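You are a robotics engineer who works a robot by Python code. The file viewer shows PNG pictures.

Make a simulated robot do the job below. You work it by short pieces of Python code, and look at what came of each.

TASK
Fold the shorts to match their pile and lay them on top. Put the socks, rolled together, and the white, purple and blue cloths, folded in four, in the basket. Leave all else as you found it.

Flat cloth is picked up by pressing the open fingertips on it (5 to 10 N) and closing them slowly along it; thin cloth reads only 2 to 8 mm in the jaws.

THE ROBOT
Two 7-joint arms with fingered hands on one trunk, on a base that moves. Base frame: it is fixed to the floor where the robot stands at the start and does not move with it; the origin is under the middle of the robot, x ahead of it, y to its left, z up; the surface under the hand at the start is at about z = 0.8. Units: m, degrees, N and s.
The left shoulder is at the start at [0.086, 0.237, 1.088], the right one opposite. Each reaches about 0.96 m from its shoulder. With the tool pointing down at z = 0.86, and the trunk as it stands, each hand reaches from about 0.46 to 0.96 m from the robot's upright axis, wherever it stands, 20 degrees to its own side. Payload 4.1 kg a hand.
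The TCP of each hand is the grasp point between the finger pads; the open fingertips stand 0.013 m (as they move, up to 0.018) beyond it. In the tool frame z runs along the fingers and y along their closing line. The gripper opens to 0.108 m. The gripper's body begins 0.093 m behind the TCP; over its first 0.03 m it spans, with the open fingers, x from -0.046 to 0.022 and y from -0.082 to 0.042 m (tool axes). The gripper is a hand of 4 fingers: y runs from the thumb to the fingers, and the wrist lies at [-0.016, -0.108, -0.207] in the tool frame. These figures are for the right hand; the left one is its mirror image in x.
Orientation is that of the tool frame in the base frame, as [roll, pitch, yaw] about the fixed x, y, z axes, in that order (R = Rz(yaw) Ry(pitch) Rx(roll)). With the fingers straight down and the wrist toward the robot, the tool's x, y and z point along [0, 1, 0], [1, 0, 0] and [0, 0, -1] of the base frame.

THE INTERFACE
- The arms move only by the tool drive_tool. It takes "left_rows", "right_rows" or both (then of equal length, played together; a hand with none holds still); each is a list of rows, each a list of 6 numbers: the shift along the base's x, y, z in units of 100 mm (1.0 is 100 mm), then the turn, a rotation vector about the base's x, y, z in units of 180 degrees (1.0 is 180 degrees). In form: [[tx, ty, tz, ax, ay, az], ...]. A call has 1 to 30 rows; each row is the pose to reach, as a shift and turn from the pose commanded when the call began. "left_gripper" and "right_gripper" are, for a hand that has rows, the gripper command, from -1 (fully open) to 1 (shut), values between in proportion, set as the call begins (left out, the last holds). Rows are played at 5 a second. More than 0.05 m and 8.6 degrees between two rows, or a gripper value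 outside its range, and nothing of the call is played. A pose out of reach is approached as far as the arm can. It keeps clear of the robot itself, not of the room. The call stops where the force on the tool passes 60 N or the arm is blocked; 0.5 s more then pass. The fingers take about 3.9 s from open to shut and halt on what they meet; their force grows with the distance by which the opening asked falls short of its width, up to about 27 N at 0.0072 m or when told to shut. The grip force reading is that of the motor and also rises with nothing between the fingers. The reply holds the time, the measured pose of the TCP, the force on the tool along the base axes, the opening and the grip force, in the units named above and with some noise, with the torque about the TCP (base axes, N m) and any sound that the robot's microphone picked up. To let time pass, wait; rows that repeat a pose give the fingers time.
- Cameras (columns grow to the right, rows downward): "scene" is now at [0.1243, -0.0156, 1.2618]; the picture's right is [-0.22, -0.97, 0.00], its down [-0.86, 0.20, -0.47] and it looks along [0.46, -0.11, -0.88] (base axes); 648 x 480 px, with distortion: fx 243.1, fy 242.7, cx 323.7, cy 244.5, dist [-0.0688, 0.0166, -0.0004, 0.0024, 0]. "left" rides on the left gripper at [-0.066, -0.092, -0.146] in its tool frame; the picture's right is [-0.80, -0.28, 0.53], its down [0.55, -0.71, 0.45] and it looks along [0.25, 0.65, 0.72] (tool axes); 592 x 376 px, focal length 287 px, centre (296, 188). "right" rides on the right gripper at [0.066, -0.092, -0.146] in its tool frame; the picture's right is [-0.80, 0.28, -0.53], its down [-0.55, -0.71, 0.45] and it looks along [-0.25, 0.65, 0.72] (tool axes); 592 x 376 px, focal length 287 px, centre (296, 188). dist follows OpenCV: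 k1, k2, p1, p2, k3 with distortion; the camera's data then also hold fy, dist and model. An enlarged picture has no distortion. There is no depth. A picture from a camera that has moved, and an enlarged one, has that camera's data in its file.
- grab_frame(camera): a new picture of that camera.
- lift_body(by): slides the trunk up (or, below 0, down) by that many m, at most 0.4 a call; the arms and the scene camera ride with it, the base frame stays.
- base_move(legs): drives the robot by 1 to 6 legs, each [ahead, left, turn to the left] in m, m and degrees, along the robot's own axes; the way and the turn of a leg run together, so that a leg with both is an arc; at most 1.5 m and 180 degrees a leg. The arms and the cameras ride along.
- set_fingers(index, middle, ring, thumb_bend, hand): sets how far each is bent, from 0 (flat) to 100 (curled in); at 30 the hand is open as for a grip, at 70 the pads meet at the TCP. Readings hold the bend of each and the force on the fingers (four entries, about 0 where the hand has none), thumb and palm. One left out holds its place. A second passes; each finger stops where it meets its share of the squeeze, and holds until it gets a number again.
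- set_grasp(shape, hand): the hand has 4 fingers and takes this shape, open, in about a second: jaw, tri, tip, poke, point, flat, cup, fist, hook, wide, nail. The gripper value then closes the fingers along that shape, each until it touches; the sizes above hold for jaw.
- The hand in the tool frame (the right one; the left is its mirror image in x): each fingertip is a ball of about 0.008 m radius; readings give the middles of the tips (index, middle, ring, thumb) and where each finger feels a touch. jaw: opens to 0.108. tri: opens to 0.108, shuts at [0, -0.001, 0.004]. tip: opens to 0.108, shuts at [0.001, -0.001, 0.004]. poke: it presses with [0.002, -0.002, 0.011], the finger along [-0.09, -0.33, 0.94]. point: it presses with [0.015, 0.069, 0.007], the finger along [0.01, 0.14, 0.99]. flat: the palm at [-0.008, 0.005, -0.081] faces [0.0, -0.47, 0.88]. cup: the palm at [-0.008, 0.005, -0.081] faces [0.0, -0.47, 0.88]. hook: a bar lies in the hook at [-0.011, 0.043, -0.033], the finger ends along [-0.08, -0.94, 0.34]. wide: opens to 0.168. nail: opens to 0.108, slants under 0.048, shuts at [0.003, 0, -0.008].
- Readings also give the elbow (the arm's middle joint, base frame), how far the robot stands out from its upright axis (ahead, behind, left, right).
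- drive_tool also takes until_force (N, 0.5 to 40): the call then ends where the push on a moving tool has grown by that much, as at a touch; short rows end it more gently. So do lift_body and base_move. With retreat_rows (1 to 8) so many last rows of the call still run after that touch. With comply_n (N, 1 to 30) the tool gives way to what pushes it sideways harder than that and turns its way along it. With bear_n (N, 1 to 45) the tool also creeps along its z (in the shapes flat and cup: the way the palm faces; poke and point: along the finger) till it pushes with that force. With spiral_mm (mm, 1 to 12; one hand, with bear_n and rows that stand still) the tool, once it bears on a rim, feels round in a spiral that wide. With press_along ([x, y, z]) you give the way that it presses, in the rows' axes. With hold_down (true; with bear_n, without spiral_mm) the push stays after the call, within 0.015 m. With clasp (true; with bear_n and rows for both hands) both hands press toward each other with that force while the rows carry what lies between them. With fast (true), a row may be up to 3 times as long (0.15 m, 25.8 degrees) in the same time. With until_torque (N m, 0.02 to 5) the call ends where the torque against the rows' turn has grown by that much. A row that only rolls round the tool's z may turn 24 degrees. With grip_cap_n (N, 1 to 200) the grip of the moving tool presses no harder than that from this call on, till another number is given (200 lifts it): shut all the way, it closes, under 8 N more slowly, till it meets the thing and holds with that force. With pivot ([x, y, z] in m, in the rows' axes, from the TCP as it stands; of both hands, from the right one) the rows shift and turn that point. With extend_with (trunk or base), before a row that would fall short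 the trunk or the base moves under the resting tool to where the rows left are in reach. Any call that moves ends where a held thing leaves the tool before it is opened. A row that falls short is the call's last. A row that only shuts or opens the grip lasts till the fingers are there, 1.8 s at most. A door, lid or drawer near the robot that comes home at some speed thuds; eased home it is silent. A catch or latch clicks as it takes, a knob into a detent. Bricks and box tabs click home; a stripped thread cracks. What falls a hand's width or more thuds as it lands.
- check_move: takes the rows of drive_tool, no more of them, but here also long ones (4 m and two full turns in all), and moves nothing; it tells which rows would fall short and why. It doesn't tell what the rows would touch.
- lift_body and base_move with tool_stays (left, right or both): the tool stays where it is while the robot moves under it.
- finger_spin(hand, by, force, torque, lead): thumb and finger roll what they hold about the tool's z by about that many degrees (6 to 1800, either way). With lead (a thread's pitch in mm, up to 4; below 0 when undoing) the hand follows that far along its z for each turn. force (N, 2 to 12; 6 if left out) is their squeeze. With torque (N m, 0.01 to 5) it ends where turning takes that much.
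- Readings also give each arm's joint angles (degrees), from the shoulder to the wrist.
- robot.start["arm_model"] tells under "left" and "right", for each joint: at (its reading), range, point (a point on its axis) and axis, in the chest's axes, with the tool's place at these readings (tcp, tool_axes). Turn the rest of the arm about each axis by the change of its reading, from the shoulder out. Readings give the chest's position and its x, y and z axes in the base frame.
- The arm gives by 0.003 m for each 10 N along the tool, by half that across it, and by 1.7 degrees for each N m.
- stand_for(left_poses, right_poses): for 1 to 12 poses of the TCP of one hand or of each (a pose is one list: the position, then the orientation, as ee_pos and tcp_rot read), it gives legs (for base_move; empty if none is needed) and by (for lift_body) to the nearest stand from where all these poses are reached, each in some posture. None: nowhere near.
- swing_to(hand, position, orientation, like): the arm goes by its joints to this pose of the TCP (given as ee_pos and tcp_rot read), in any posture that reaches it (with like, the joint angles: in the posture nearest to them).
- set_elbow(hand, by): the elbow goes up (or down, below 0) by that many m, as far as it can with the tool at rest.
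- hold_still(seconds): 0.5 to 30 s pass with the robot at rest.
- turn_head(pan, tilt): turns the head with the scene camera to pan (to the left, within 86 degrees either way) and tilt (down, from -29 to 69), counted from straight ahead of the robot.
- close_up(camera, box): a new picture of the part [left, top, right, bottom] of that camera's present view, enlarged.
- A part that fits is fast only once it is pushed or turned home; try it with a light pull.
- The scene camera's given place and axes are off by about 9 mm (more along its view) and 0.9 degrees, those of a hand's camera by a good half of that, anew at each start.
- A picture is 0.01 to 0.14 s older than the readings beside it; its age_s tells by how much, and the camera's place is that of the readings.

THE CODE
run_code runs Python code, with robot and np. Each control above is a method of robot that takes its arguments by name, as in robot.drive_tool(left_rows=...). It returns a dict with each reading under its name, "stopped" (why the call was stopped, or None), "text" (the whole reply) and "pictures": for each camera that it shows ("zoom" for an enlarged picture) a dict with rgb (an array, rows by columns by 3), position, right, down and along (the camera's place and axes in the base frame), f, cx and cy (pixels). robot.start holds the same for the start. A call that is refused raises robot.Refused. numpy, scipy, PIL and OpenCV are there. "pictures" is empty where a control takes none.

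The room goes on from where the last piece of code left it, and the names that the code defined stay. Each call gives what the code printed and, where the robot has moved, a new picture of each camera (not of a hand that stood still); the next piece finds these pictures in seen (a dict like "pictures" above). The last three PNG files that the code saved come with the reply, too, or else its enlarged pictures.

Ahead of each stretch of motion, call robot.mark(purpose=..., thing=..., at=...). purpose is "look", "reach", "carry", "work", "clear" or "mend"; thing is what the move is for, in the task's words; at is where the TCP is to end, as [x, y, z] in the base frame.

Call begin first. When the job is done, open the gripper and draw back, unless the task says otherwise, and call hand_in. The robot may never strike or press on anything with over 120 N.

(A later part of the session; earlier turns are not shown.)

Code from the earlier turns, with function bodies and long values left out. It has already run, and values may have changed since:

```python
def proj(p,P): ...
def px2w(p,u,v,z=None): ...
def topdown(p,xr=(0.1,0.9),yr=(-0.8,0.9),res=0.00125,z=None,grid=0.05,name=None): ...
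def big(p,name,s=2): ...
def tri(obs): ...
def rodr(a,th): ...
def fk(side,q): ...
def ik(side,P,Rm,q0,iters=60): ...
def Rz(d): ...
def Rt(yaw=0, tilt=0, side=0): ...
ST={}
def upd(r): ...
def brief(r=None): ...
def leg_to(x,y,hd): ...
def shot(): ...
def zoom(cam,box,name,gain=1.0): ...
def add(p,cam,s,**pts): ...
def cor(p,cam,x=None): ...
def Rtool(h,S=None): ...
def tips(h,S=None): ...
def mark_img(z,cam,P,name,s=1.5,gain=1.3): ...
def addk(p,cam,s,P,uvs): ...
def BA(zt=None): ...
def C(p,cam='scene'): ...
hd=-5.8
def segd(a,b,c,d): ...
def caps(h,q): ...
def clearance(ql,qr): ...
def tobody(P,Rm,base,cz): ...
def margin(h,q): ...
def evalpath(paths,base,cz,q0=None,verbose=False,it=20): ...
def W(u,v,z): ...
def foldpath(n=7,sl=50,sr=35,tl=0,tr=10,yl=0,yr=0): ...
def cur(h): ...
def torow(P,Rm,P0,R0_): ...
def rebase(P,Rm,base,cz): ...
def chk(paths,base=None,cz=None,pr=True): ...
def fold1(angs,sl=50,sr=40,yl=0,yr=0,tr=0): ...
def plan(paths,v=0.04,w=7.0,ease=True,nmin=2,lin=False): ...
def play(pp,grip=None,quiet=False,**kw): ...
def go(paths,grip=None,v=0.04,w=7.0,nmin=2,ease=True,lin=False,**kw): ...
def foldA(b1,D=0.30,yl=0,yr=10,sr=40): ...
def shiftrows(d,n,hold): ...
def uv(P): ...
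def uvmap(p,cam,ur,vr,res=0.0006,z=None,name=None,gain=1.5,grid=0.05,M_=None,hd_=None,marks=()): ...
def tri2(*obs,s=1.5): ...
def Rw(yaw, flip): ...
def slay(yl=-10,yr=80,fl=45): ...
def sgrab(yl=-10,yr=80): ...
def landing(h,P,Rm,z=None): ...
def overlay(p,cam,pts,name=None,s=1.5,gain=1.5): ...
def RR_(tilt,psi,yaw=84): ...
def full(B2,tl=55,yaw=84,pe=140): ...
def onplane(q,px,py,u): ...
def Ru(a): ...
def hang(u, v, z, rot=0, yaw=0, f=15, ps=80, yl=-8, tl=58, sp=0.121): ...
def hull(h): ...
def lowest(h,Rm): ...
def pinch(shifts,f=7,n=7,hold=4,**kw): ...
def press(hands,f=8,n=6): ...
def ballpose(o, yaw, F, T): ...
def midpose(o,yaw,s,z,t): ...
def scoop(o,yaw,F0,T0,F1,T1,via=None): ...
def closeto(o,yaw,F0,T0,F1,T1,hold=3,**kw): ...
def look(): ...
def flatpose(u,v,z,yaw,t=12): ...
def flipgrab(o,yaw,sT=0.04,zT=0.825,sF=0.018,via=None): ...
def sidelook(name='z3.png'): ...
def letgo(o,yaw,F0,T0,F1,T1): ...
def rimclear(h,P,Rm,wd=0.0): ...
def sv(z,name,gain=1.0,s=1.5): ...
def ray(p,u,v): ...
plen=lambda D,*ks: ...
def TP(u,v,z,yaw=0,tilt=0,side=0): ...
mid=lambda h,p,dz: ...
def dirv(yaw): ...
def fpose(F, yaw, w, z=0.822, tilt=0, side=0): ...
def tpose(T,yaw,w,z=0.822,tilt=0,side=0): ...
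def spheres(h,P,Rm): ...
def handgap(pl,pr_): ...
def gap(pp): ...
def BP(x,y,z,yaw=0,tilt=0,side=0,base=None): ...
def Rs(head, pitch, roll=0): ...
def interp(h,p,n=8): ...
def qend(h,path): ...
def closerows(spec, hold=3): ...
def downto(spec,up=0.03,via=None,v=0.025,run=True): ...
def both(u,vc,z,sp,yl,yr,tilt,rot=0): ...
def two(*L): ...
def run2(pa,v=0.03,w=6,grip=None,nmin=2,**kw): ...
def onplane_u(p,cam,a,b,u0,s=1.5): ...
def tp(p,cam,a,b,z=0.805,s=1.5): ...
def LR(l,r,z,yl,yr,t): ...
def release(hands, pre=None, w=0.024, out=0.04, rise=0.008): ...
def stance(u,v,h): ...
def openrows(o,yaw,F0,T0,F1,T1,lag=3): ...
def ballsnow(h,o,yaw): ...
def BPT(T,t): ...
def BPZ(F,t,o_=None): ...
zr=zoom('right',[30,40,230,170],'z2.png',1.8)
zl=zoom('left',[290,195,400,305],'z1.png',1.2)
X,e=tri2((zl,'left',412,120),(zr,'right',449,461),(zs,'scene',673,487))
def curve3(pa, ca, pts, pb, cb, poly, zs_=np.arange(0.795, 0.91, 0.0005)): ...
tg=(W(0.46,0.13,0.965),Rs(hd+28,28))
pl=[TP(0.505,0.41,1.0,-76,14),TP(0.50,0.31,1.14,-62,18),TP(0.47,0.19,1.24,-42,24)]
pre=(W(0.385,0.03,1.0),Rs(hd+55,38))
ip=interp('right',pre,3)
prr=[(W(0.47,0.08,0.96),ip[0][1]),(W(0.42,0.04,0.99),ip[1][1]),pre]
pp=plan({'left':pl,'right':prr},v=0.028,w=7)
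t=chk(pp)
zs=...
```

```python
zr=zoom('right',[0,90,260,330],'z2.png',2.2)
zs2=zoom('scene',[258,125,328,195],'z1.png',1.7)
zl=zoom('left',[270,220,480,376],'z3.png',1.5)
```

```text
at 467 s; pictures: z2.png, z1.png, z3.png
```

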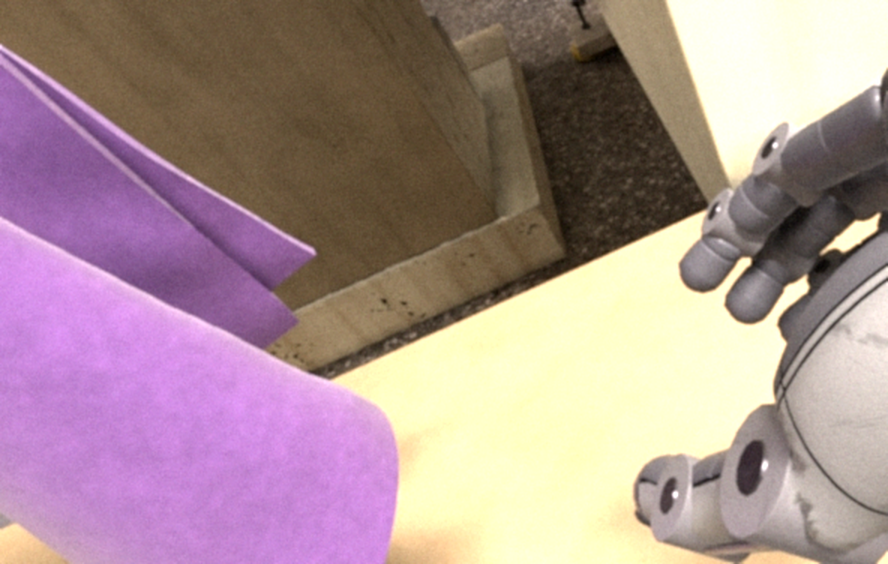

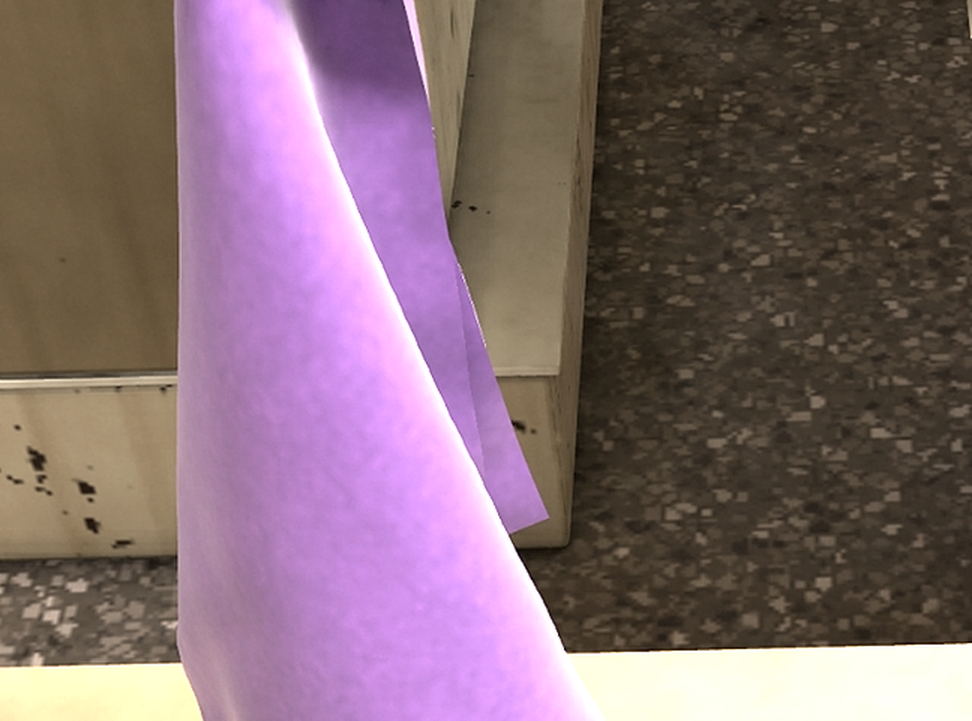

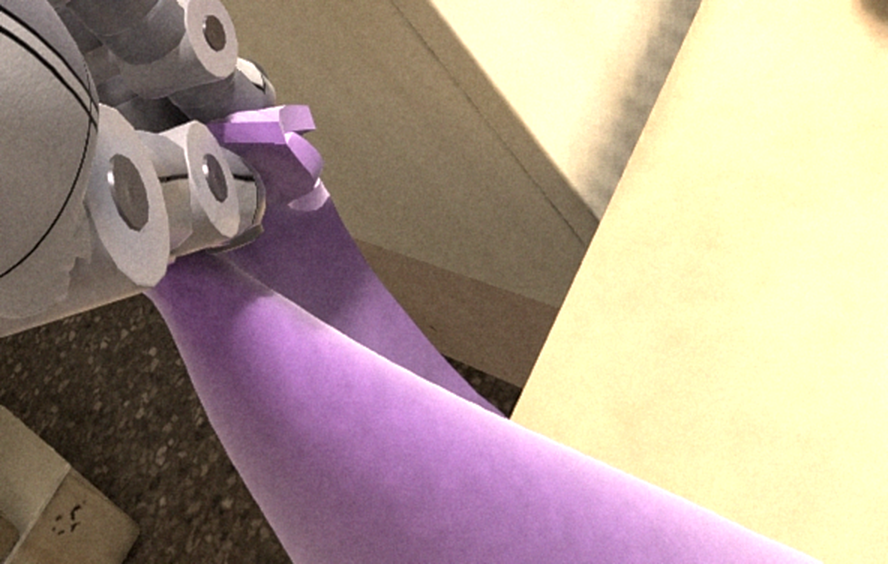

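```python
X4,e=tri2((zs2,'scene',548,518),(zr,'right',315,252)); print('far corner',np.round(uv(X4),3),e)
def curve3b(pa,ca,pts,pb,cb,poly,rng=(0.1,0.9)):
    out=[]; poly=np.array(poly,float); dense=np.vstack([np.linspace(poly[i],poly[i+1],80) for i in range(len(poly)-1)]); A=cor(pa,ca); Bc=cor(pb,cb)
    for a,b in pts:
        d=ray(A,(a+0.5)/1.5-0.5,(b+0.5)/1.5-0.5); Ps=A['position']+np.arange(*rng,0.0005)[:,None]*d
        q=(proj(Bc,Ps)+0.5)*1.5-0.5; D=np.linalg.norm(q[:,None]-dense[None],axis=2).min(1); i=D.argmin()
        out.append((np.round(uv(Ps[i]),3).tolist(),round(float(D[i]),1)))
    return out
print('near edge',curve3b(zr,'right',[(298,320),(272,290),(200,230),(100,145),(5,55)],zs2,'scene',[(405,0),(430,110),(452,250),(470,340),(484,470),(492,560)],(0.15,0.5)))
print('far edge',curve3b(zr,'right',[(315,252),(230,200),(130,145)],zs2,'scene',[(440,200),(462,270),(500,390),(548,518)],(0.15,0.5)))
X,e=tri2((zs,'scene',505,500),(zr,'right',393,425)); print('lobe',np.round(uv(X),3),e)
print(tp(zs,'scene',425,611,0.84),tp(zs,'scene',425,611,0.86))
```

```text
far corner [0.53  0.162 0.999] 0.5
near edge [([0.521, 0.184, 0.977], 35.2), ([0.516, 0.179, 0.999], 0.5), ([0.509, 0.177, 1.039], 0.5), ([0.503, 0.174, 1.081], 0.3), ([0.508, 0.177, 1.113], 0.6)]
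far edge [([0.53, 0.162, 0.999], 0.3), ([0.523, 0.168, 1.038], 0.3), ([0.508, 0.171, 1.076], 0.3)]
lobe [0.456 0.15  0.955] 4.3
[0.4333 0.2296] [0.4172 0.2251]
at 467 s; pictures: none, as the robot has not moved
```

```python
tL=TP(0.45,0.19,1.24,-62,10,-48); pre=TP(0.47,0.0,1.03,25,0,48)
pp=plan({'left':[tL],'right':[pre]},v=0.028,w=6)
t=chk(pp); print(gap(pp)); print(evalpath({h:pp[h][::4]+[pp[h][-1]] for h in pp},ST['robot x, y, heading'],1.282,verbose=True,it=30))
if 'every' in t:
    robot.mark(purpose='work',thing='purple cloth',at=tL[0].tolist())
    play(pp)
    zs=zoom('scene',[210,80,390,260],'z3.png',1.3)
    pr=robot.grab_frame(camera='right')['pictures']['right']; zr=zoom('right',[0,0,400,376],'z2.png',2.0)
```

```text
every row is in reach
0.232
0  l e0.000 [ 81  68 -70 119  61 -35  46] elb z1.35 r e0.000 [ 17  24 -41 125  -8 -73 107] elb z0.95 cl 0.22
1  l e0.000 [ 78  64 -59 106 104 -44  15] elb z1.34 r e0.000 [ 24  36 -36 121  24 -56  89] elb z1.01 cl 0.22
2  l e0.000 [ 68  50 -35  88 116 -71   8] elb z1.26 r e0.000 [ 40  49 -43 109  66 -41  59] elb z1.11 cl 0.21
3  l e0.000 [ 66  42 -26  78 118 -84   8] elb z1.23 r e0.000 [ 47  47 -41  96  93 -49  30] elb z1.14 cl 0.21
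(np.float64(0.0), np.float64(0.208), 19)
t 472.6 stop=None base [0.0073, 0.3193, -5.7] chest z 1.281
 left p[0.6703, 0.3488, 1.2403] r[170.6, 47.9, 22.6] F[-0.8, -1.1, -1.8] w0.0000 g27.7 ff[0.0, 0.0, 0.0, 0.0, 0.0, 0.0] q[81, 55, -58, 77, 144, -70, -5]
 right p[0.6698, 0.1582, 1.0303] r[180.0, -48.3, 109.1] F[-0.1, 3.0, -0.2] w0.0490 g0.0 ff[0.0, 0.0, 0.0, 0.0, 0.0, 0.0] q[82, 58, -112, 91, 20, 21, 124]
at 473 s; pictures: scene, right, left, z3.png, z2.png
```

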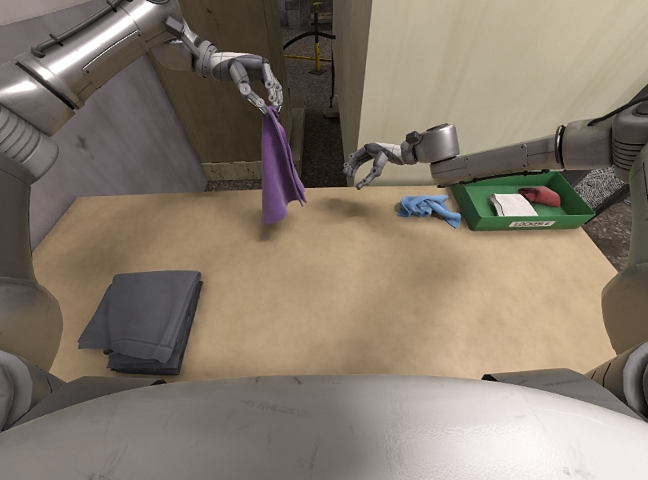

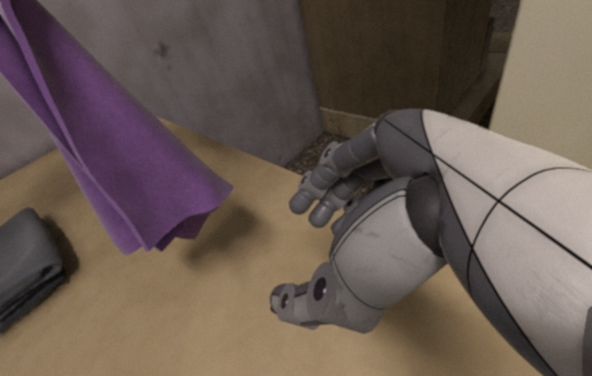

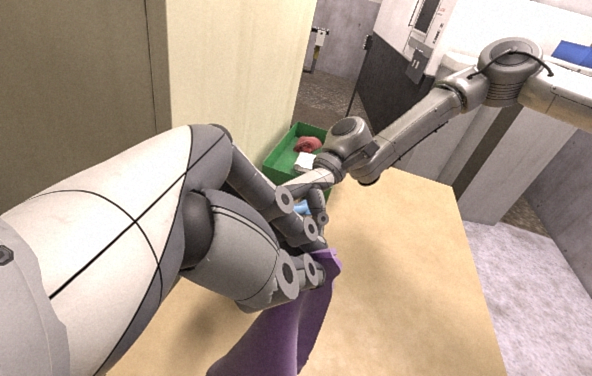

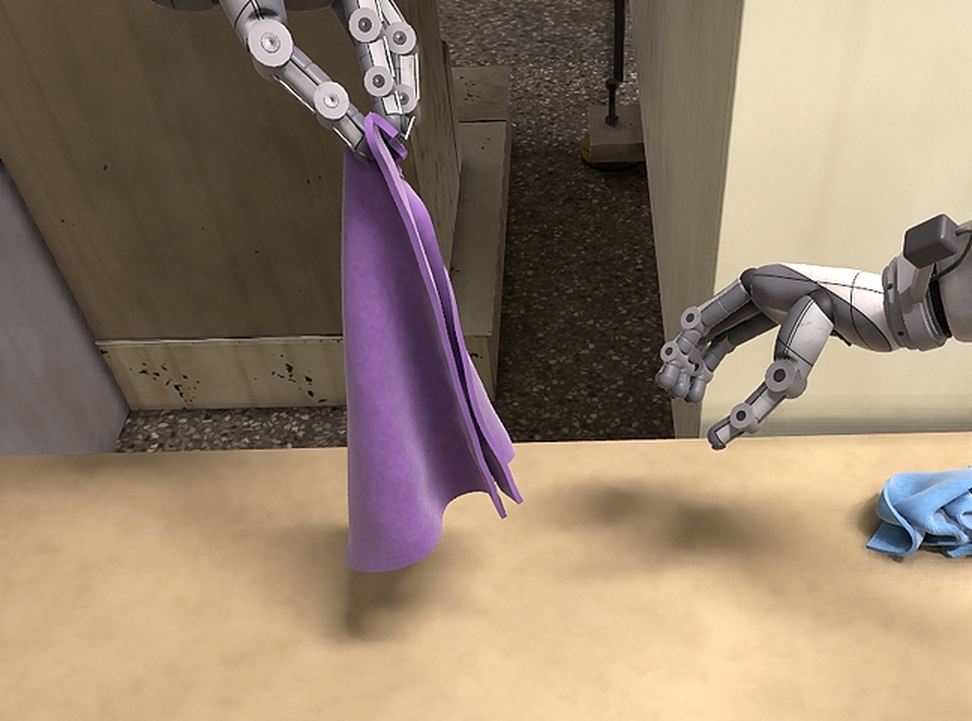

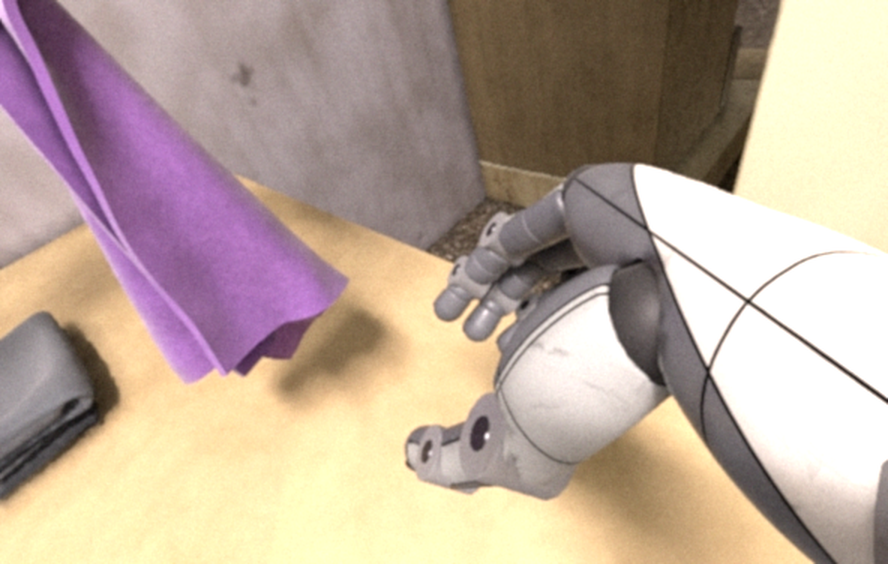

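```python
zs2=zoom('scene',[275,165,325,220],'z1.png',1.6)
zr=zoom('right',[90,150,250,275],'z2.png',2.0)
```

```text
at 476 s; pictures: z1.png, z2.png
```

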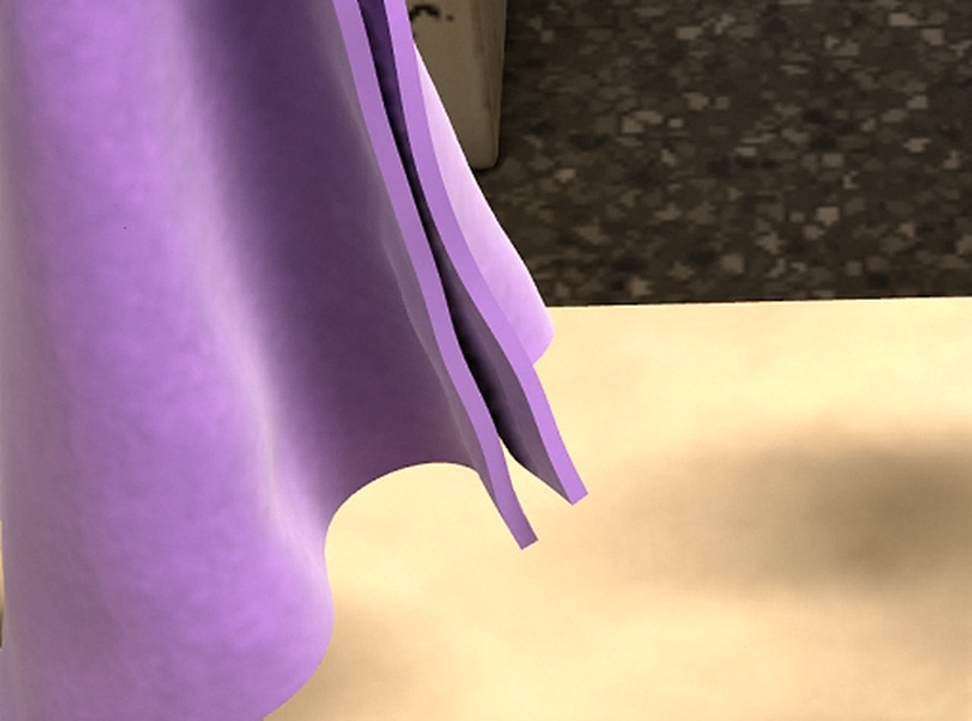

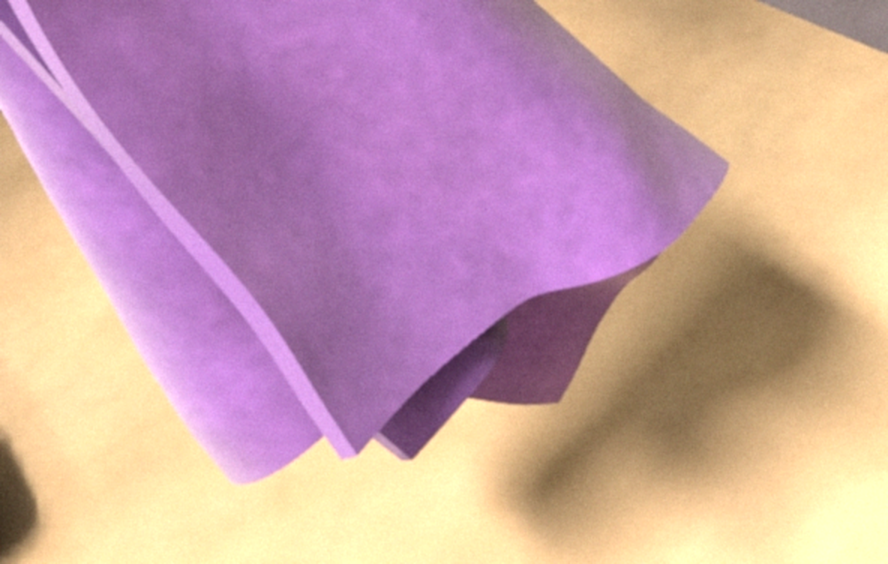

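```python
X2,e=tri2((zs2,'scene',529,545),(zr,'right',406,458)); print('P2',np.round(uv(X2),4),e)
X4,e=tri2((zs2,'scene',580,499),(zr,'right',349,456)); print('P4',np.round(uv(X4),4),e)
print('P4 side edge',curve3b(zr,'right',[(300,385),(255,320),(185,235),(100,130)],zs2,'scene',[(580,499),(548,420),(525,362),(470,280),(435,190),(400,30)],(0.15,0.5)))
print('P4 low edge',curve3b(zs2,'scene',[(540,478),(512,452)],zr,'right',[(357,453),(400,400),(460,348),(530,297)],(0.4,0.9)))
print('P2 low edge',curve3b(zs2,'scene',[(500,515),(477,472),(440,462),(380,477)],zr,'right',[(413,458),(468,398),(500,350),(520,310)],(0.4,0.9)))
X,e=tri2((zs2,'scene',553,335),(zr,'right',727,163)); print('far lobe',np.round(uv(X),3),e)
X,e=tri2((zs2,'scene',325,650),(zr,'right',243,483)); print('near lobe',np.round(uv(X),3),e)
X,e=tri2((zs,'scene',350,570),(zr,'right',558,402)); print('P3?',np.round(uv(X),3),e)
```

```text
P2 [0.4105 0.1453 0.9812] 0.3
P4 [0.4037 0.1324 1.0016] 0.3
P4 side edge [([0.406, 0.137, 1.018], 0.3), ([0.409, 0.14, 1.033], 0.7), ([0.41, 0.148, 1.051], 0.9), ([0.413, 0.154, 1.073], 0.2)]
P4 low edge [([0.416, 0.142, 0.996], 0.0), ([0.429, 0.149, 0.992], 0.6)]
P2 low edge [([0.425, 0.153, 0.976], 0.3), ([0.439, 0.159, 0.976], 0.3), ([0.447, 0.168, 0.972], 0.5), ([0.452, 0.183, 0.962], 0.6)]
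far lobe [0.502 0.147 0.973] 28.4
near lobe [0.384 0.188 0.974] 7.7
P3? [0.464 0.291 0.847] 20.9
at 476 s; pictures: none, as the robot has not moved
```

```python
Q=np.array(uv(X2)); fh=30; fa=dirv(fh); fl_=dirv(fh+90)
def AP(along,left,z,head=36,pitch=24):
    Rm=Rs(hd+head,pitch); c=Q[:2]+along*fa+left*fl_
    return (W(c[0],c[1],z)-0.004*Rm[:,2],Rm)
pre=AP(-0.035,-0.003,0.975); ip=interp('right',pre,2)
prr=[(W(0.385,0.055,0.995),ip[0][1]),pre]
pp=plan({'right':prr},v=0.025,w=7)
t=chk(pp); print(gap(pp)); t2=chk({'right':prr+[AP(0.02,0.02,0.99)]})
print(evalpath({h:pp[h][::4]+[pp[h][-1]] for h in pp},ST['robot x, y, heading'],1.282,verbose=True,it=30))
if 'every' in t and 'every' in t2:
    robot.mark(purpose='reach',thing='purple cloth',at=AP(0.02,0.01,0.988)[0].tolist())
    play(pp,grip={'right':0.036}); print(ST['right_elbow'],np.round([uv(x) for x in tips('right')],3))
    zs2=zoom('scene',[265,165,335,235],'z1.png',1.6)
    zr=zoom('right',[130,120,400,350],'z2.png',2.0)
```

```text
every row is in reach
0.216
every row is in reach
0  r e0.000 [  82   58 -112   95   31   16  115] elb z1.32
1  r e0.000 [ 32  50 -54 119  19 -34 105] elb z1.08
2  r e0.000 [ 11  17 -40 120 -14 -56 103] elb z0.92
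3  r e0.000 [  5  -2 -44 107 -50 -62 125] elb z0.90
4  r e0.000 [  6  -3 -45 105 -53 -64 129] elb z0.91
(np.float64(0.0), 9, 20)
t 479.6 stop=None base [0.0073, 0.3193, -5.7] chest z 1.281
 left p[0.6706, 0.3496, 1.2398] r[170.6, 47.9, 22.6] F[1.5, -2.6, -1.6] w0.0000 g27.2 ff[0.0, 0.1, 0.0, 0.0, 0.1, 0.1] q[81, 55, -58, 76, 144, -70, -5]
 right p[0.5924, 0.2902, 0.9763] r[180.0, -65.8, 30.4] F[-0.6, -1.2, 1.0] w0.0360 g0.0 ff[0.1, 0.0, 0.0, 0.1, 0.0, 0.1] q[24, 13, -64, 108, -42, -84, 149]
[0.222, 0.003, 0.94] [[0.401 0.108 0.983]
 [0.394 0.103 0.966]
 [0.386 0.096 0.952]
 [0.365 0.145 0.973]]
at 480 s; pictures: scene, right, z1.png, z2.png
```

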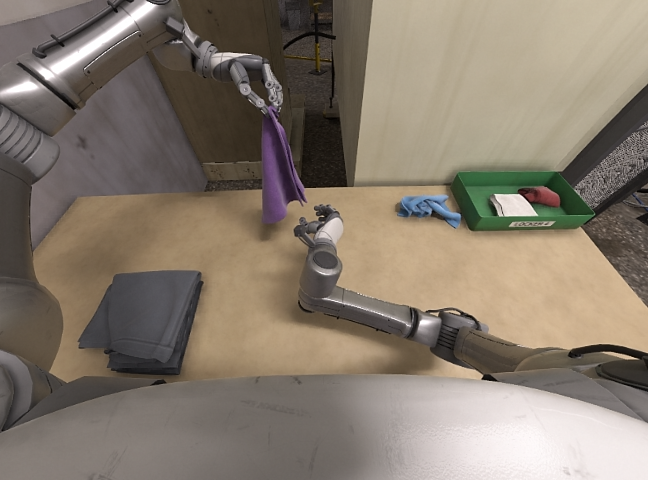

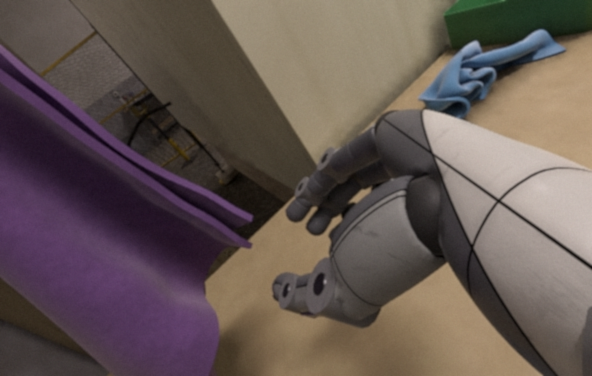

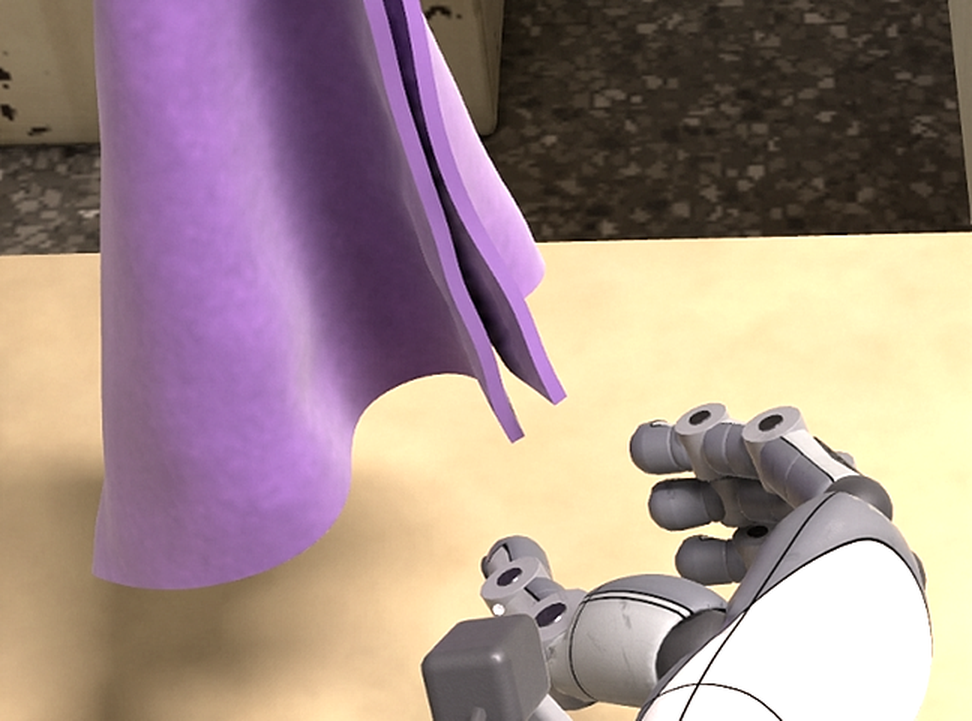

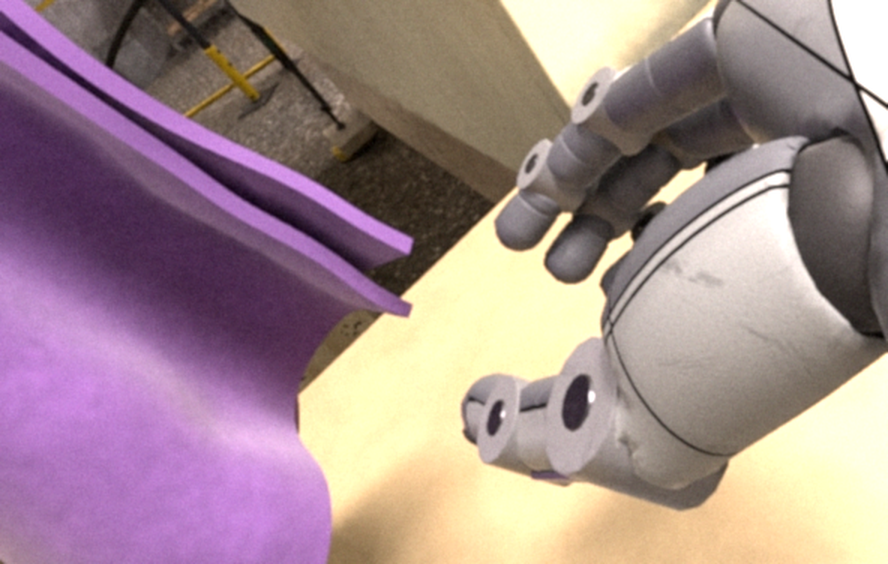

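```python
X2b,e=tri2((zs2,'scene',517,439),(zr,'right',408,310)); X4b,e2=tri2((zs2,'scene',559,401),(zr,'right',411,247)); print(np.round(uv(X2b),4),e,np.round(uv(X4b),4),e2)
Q=np.array(uv(X2b)); dz=Q[2]-0.981
pp=plan({'right':[AP(0.0,-0.002,0.976+dz),AP(0.015,0.003,0.976+dz)]},v=0.012,ease=False); play(pp,quiet=True)
pp=plan({'right':[AP(0.016,0.024,0.978+dz)]},v=0.006,ease=False); play(pp,grip={'right':0.022})
print(np.round([uv(x) for x in tips('right')],3))
zs2=zoom('scene',[265,165,335,235],'z1.png',1.6)
zr=zoom('right',[160,150,400,340],'z2.png',2.2)
```

```text
[0.4015 0.146  0.9861] 1.5 [0.4019 0.1335 1.    ] 1.1
t 483.2 stop=None base [0.0073, 0.3193, -5.7] chest z 1.281
 left p[0.6706, 0.3501, 1.2398] r[170.4, 47.9, 22.5] F[1.2, -2.3, -1.2] w0.0000 g26.7 ff[0.1, 0.0, 0.1, 0.0, 0.0, 0.0] q[81, 55, -58, 77, 144, -70, -5]
 right p[0.619, 0.3367, 0.9849] r[-180.0, -65.7, 30.4] F[-1.1, -1.0, -0.1] w0.0224 g0.0 ff[0.0, 0.0, 0.1, 0.0, 0.1, 0.1] q[28, 7, -63, 100, -41, -85, 149]
[[0.415 0.163 0.99 ]
 [0.411 0.158 0.974]
 [0.402 0.151 0.961]
 [0.392 0.188 0.984]]
at 484 s; pictures: scene, right, z1.png, z2.png
```

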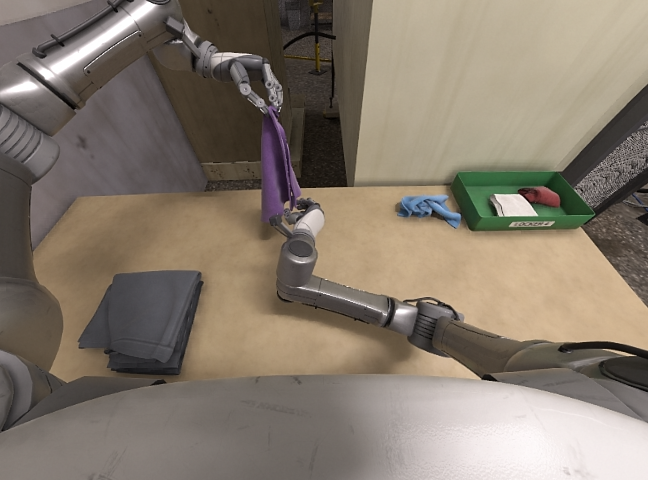

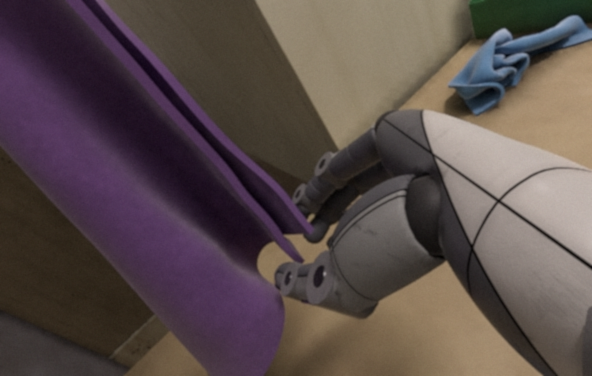

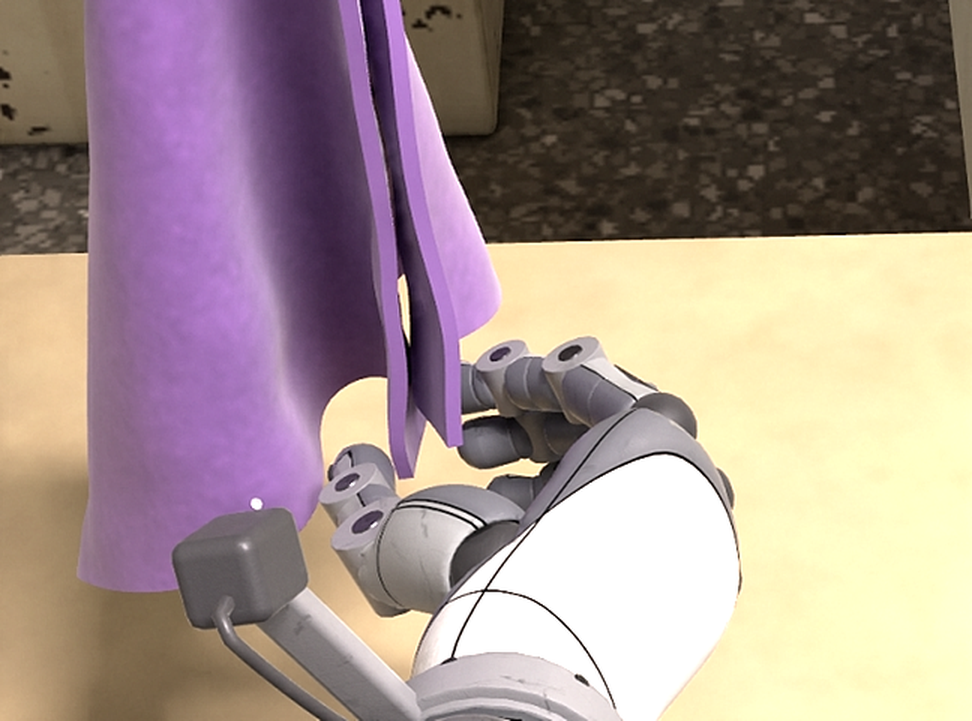

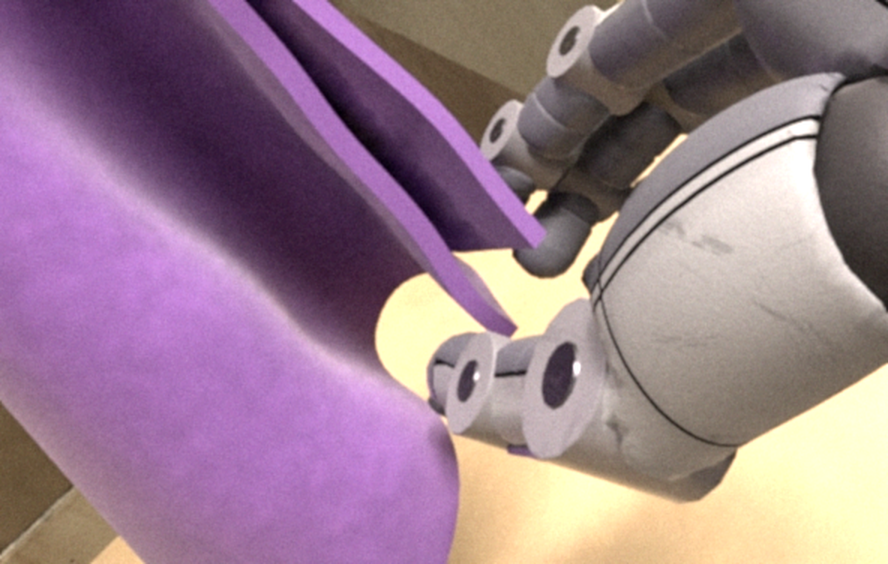

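```python
X2c,e=tri2((zs2,'scene',405,477),(zr,'right',511,332)); X4c,e2=tri2((zs2,'scene',454,445),(zr,'right',540,240)); print(np.round(uv(X2c),4),e,np.round(uv(X4c),4),e2)
print('P4 low',curve3b(zs2,'scene',[(435,428),(412,400)],zr,'right',[(533,247),(490,248),(450,252),(400,258)],(0.4,0.9)))
print('P2 low',curve3b(zs2,'scene',[(418,450),(423,425)],zr,'right',[(515,326),(490,293),(455,255),(430,240)],(0.4,0.9)))
print('P2 low2',curve3b(zs2,'scene',[(385,378),(360,380),(335,395)],zr,'right',[(428,272),(400,283),(380,305),(375,340),(385,372)],(0.4,0.9)))
a=overlay(zs2,'scene',tips('right'),'z1.png',gain=1.6); a=overlay(zr,'right',tips('right'),'z2.png',gain=2.2)
```

```text
[0.3891 0.1776 0.9841] 2.2 [0.3849 0.1619 1.0001] 3.4
P4 low [([0.396, 0.168, 0.997], 0.2), ([0.409, 0.176, 0.994], 0.3)]
P2 low [([0.399, 0.175, 0.985], 0.1), ([0.41, 0.174, 0.984], 0.2)]
P2 low2 [([0.438, 0.188, 0.976], 0.1), ([0.441, 0.196, 0.972], 0.1), ([0.437, 0.203, 0.97], 6.3)]
at 484 s; pictures: z1.png, z2.png
```

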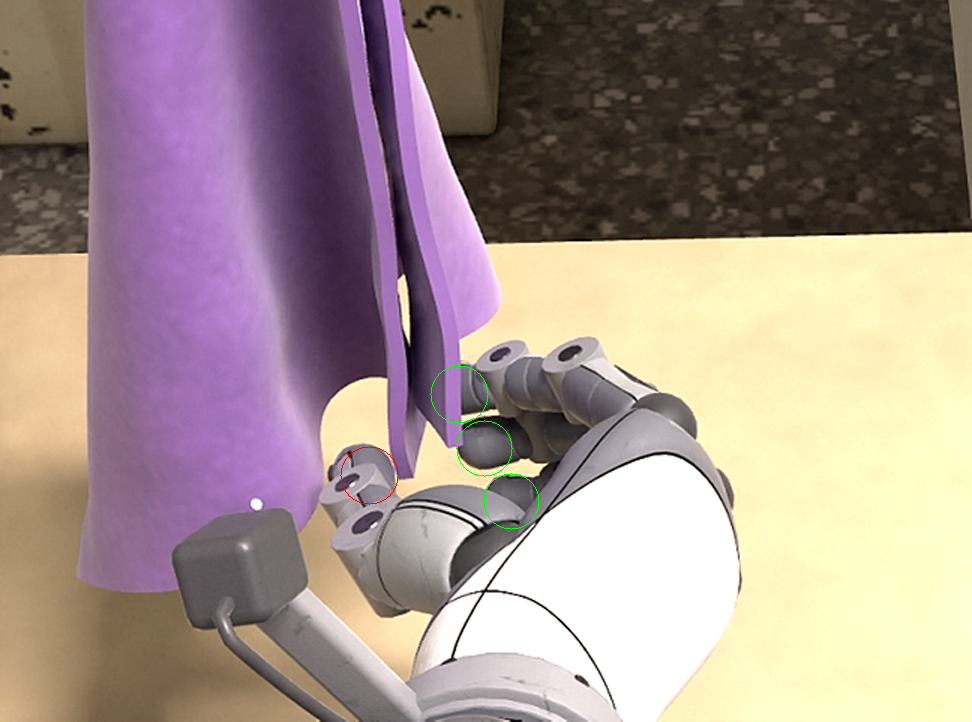

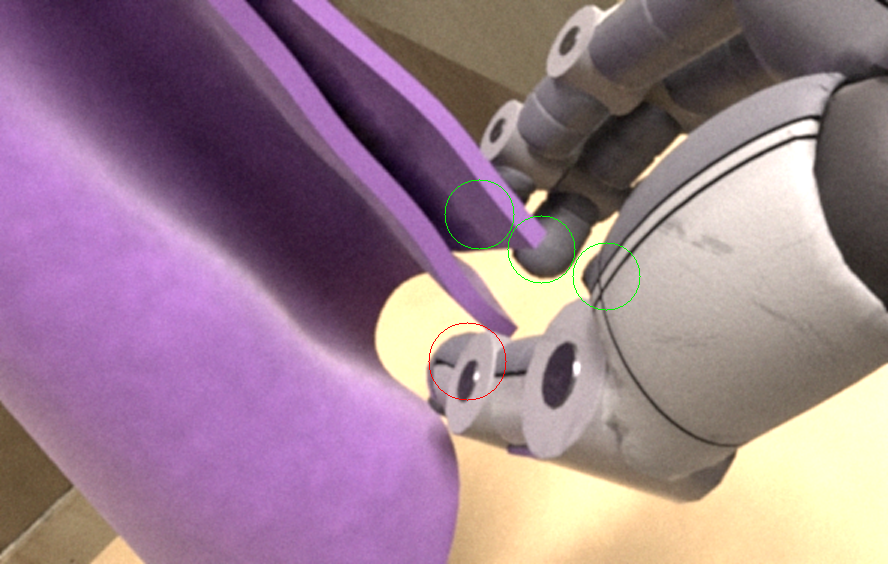

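```python
def IP(along,left,z,head=33,pitch=20,k=0):
    Rm=Rs(hd+head,pitch); c=Q[:2]+along*fa+left*fl_
    return (W(c[0],c[1],z)-Rm@np.array(ST['right_fingertips'][k]),Rm)
pp=plan({'right':[IP(0.008,-0.012,0.989),IP(-0.018,-0.014,0.989)]},v=0.012,w=3,ease=False); t=chk(pp)
if 'every' in t:
    play(pp); print(np.round([uv(x) for x in tips('right')],4))
    zs2=zoom('scene',[280,180,325,225],'z1.png',1.6)
    zr=zoom('right',[200,165,360,300],'z2.png',2.2)
```

```text
every row is in reach
t 485.3 stop=None base [0.0073, 0.3193, -5.7] chest z 1.282
 left p[0.6705, 0.3501, 1.2399] r[170.4, 47.9, 22.5] F[0.9, -2.4, -1.3] w0.0000 g27.6 ff[0.0, 0.1, 0.0, 0.0, 0.0, 0.1] q[81, 55, -58, 76, 144, -70, -5]
 right p[0.5941, 0.3016, 0.9828] r[-179.1, -70.1, 26.5] F[-0.6, -1.1, 0.3] w0.0224 g0.0 ff[0.0, 0.0, 0.0, 0.0, 0.2, 0.0] q[24, 11, -64, 104, -47, -85, 154]
[[0.3943 0.1242 0.9884]
 [0.3907 0.119  0.9722]
 [0.3816 0.1144 0.9577]
 [0.3705 0.1535 0.9816]]
at 486 s; pictures: scene, right, z1.png, z2.png
```

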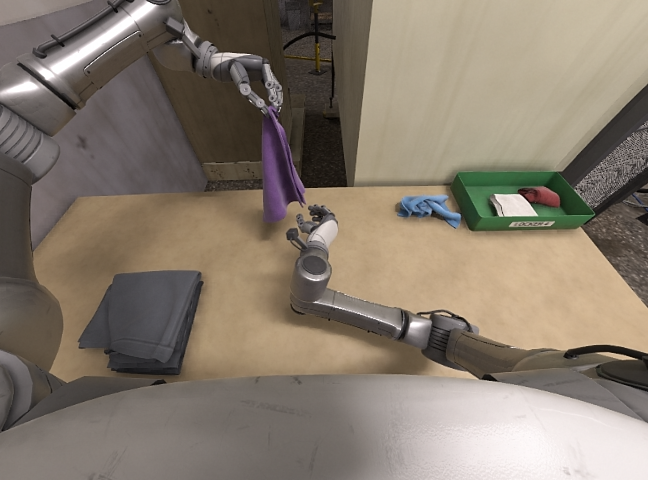

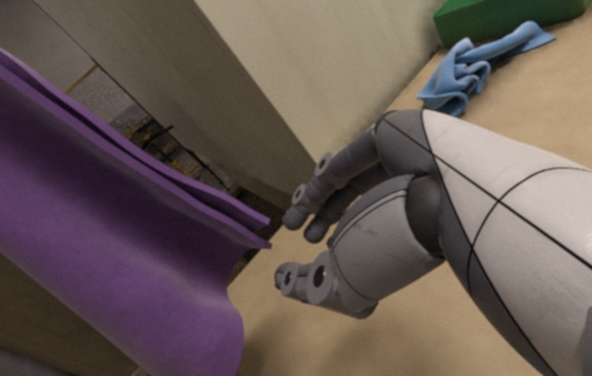

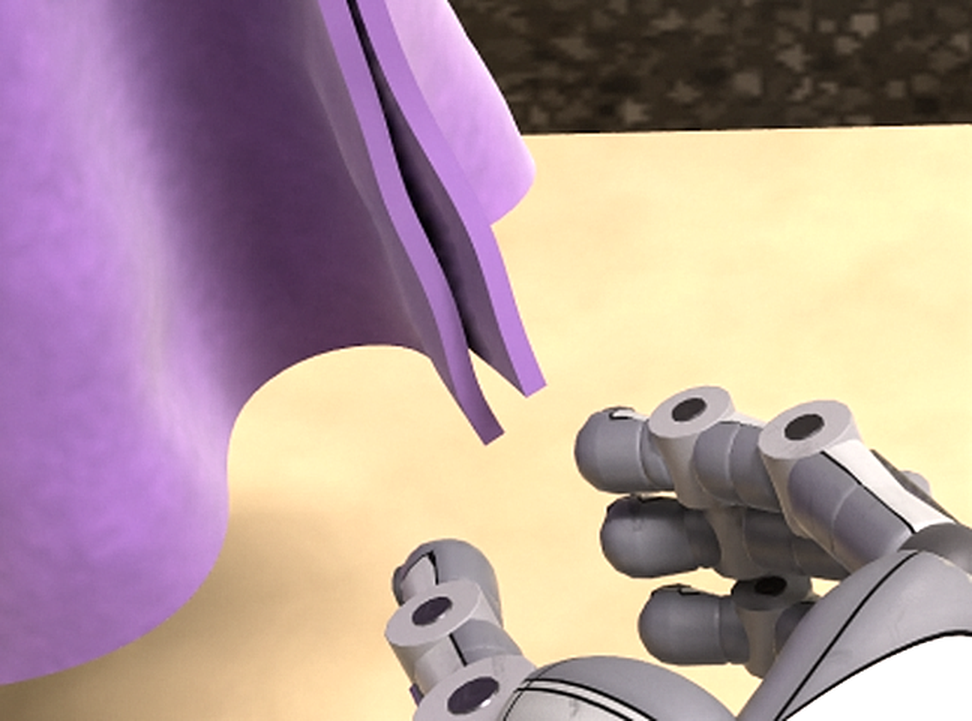

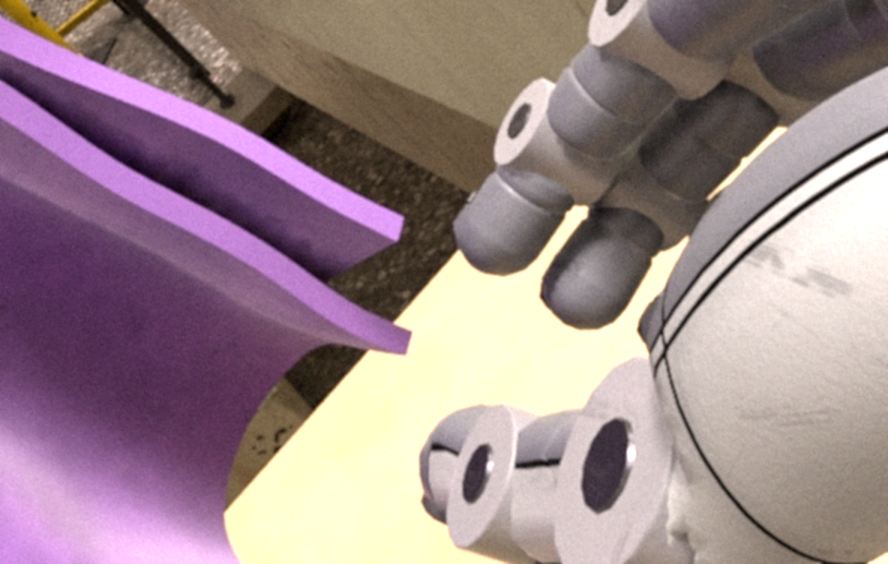

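```python
T_=tips('right')
Xi,e=tri2((zs2,'scene',619,450),(zr,'right',500,229)); Xm,e2=tri2((zs2,'scene',644,535),(zr,'right',588,282))
bias=((T_[0]-Xi)+(T_[1]-Xm))/2; print(T_[0]-Xi,T_[1]-Xm,e,e2)
X2,e=tri2((zs2,'scene',495,440),(zr,'right',409,343)); X4,e2=tri2((zs2,'scene',537,390),(zr,'right',402,227)); X2=X2+bias; X4=X4+bias
print(np.round(uv(X2),4),e,np.round(uv(X4),4),e2,np.round(uv(T_[0]),4))
print('P4 low',curve3b(zs2,'scene',[(500,372),(472,348)],zr,'right',[(398,240),(360,262),(325,280),(280,305)],(0.4,0.9)))
print('P2 low',curve3b(zs2,'scene',[(460,405),(432,358),(390,346)],zr,'right',[(406,354),(365,348),(325,345),(295,365),(265,400)],(0.4,0.9)))
```

```text
[-0.00150898  0.00101436  0.0004496 ] [ 0.00100448 -0.00081625  0.00014954] 3.8 5.0
[0.4112 0.1469 0.9759] 3.2 [0.3954 0.1357 1.0032] 8.4 [0.3943 0.1242 0.9884]
P4 low [([0.407, 0.145, 0.998], 0.4), ([0.416, 0.15, 0.995], 0.3)]
P2 low [([0.415, 0.154, 0.982], 0.1), ([0.434, 0.16, 0.975], 0.3), ([0.441, 0.169, 0.972], 0.1)]
at 486 s; pictures: none, as the robot has not moved
```

```python
import time; time.sleep(1.5)
zs2=zoom('scene',[280,180,325,225],'z1.png',1.6)
zr=zoom('right',[200,165,360,300],'z2.png',2.2)
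zs3=zoom('scene',[280,180,325,225],None,1.6)
print(np.abs(zs2['rgb'].astype(float)-zs3['rgb']).mean())
```

```text
0.7161445633667856
at 489 s; pictures: z1.png, z2.png
```

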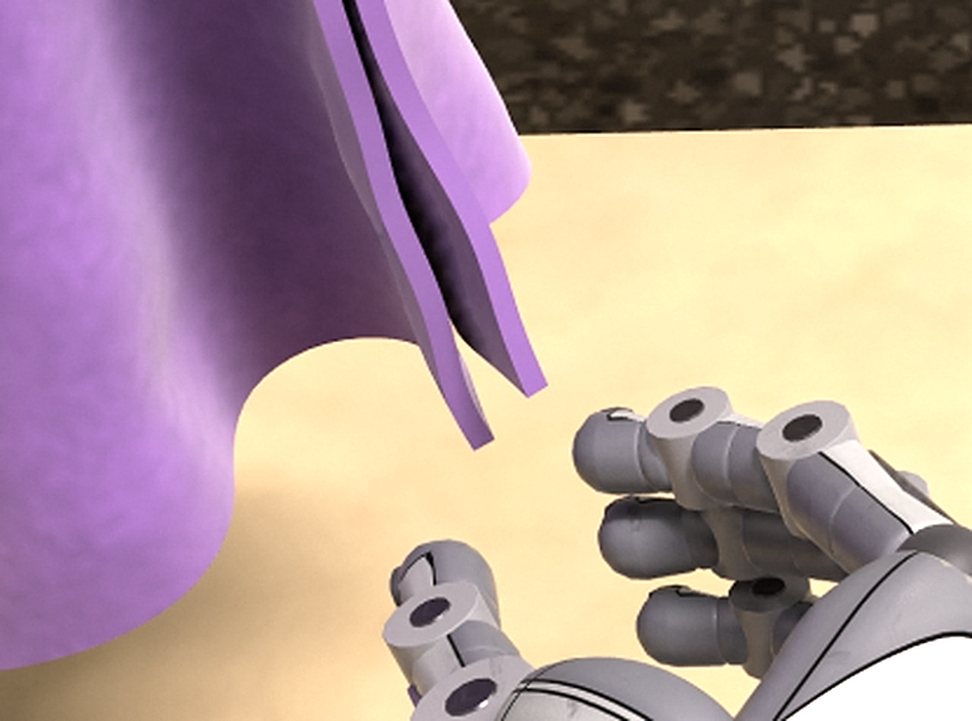

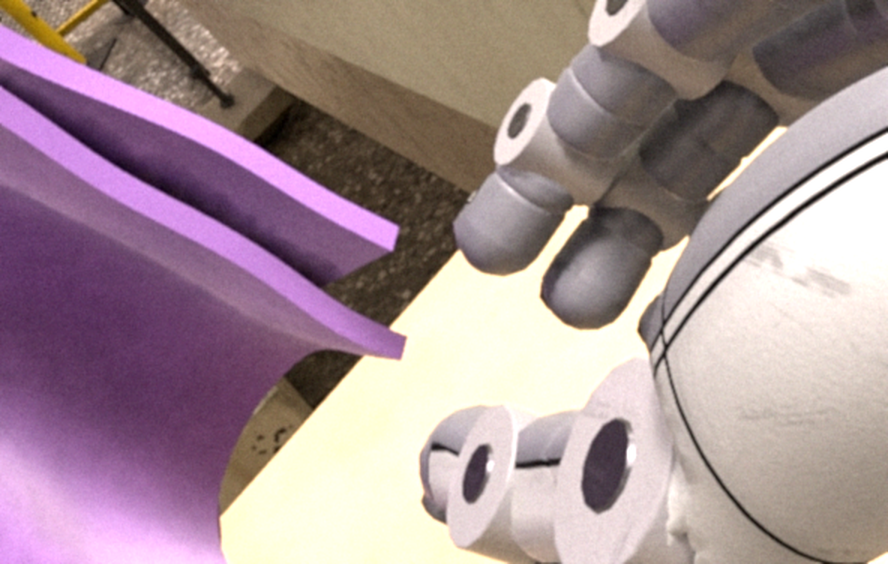

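```python
X2,e=tri2((zs2,'scene',485,444),(zr,'right',404,348)); X4,e2=tri2((zs2,'scene',538,391),(zr,'right',396,239))
print(np.round(uv(X2),4),e,np.round(uv(X4),4),e2,np.round(uv(T_[0]),4))
print('P4 low',curve3b(zs2,'scene',[(495,368),(466,341)],zr,'right',[(392,251),(355,270),(322,288),(280,312)],(0.4,0.9)))
print('P2 low',curve3b(zs2,'scene',[(450,405),(417,346),(370,337)],zr,'right',[(400,359),(360,353),(322,350),(292,370),(262,402)],(0.4,0.9)))
```

```text
[0.4084 0.1482 0.9779] 3.2 [0.4    0.1366 0.9991] 4.3 [0.3943 0.1242 0.9884]
P4 low [([0.411, 0.146, 0.995], 0.1), ([0.422, 0.152, 0.991], 0.2)]
P2 low [([0.414, 0.155, 0.983], 0.2), ([0.442, 0.164, 0.971], 0.3), ([0.447, 0.173, 0.968], 0.3)]
at 489 s; pictures: none, as the robot has not moved
```

```python
Q=np.array([0.408,0.147,0.980])
pp=plan({'right':[IP(-0.003,-0.018,0.984),IP(0.008,-0.013,0.984),IP(0.008,0.008,0.9845)]},v=0.007,w=3,ease=False); t=chk(pp)
if 'every' in t:
    play(pp); print(np.round([uv(x) for x in tips('right')],4)); time.sleep(0.8)
    zs2=zoom('scene',[272,180,317,225],'z1.png',1.6)
    zr=zoom('right',[200,165,360,300],'z2.png',2.2)
```

```text
every row is in reach
t 491.4 stop=None base [0.0073, 0.3193, -5.7] chest z 1.282
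 left p[0.6707, 0.3498, 1.2398] r[170.4, 47.9, 22.5] F[0.8, -1.7, -0.7] w0.0000 g26.8 ff[0.1, 0.0, 0.0, 0.0, 0.0, 0.1] q[81, 55, -58, 76, 144, -70, -5]
 right p[0.6134, 0.3337, 0.979] r[179.7, -69.8, 27.1] F[-0.3, -0.8, 0.0] w0.0224 g0.0 ff[0.1, 0.0, 0.0, 0.1, 0.0, 0.1] q[26, 6, -64, 97, -47, -84, 155]
[[0.4102 0.158  0.9847]
 [0.4065 0.1526 0.9686]
 [0.3973 0.148  0.9541]
 [0.3866 0.1874 0.9777]]
at 492 s; pictures: scene, right, z1.png, z2.png
```

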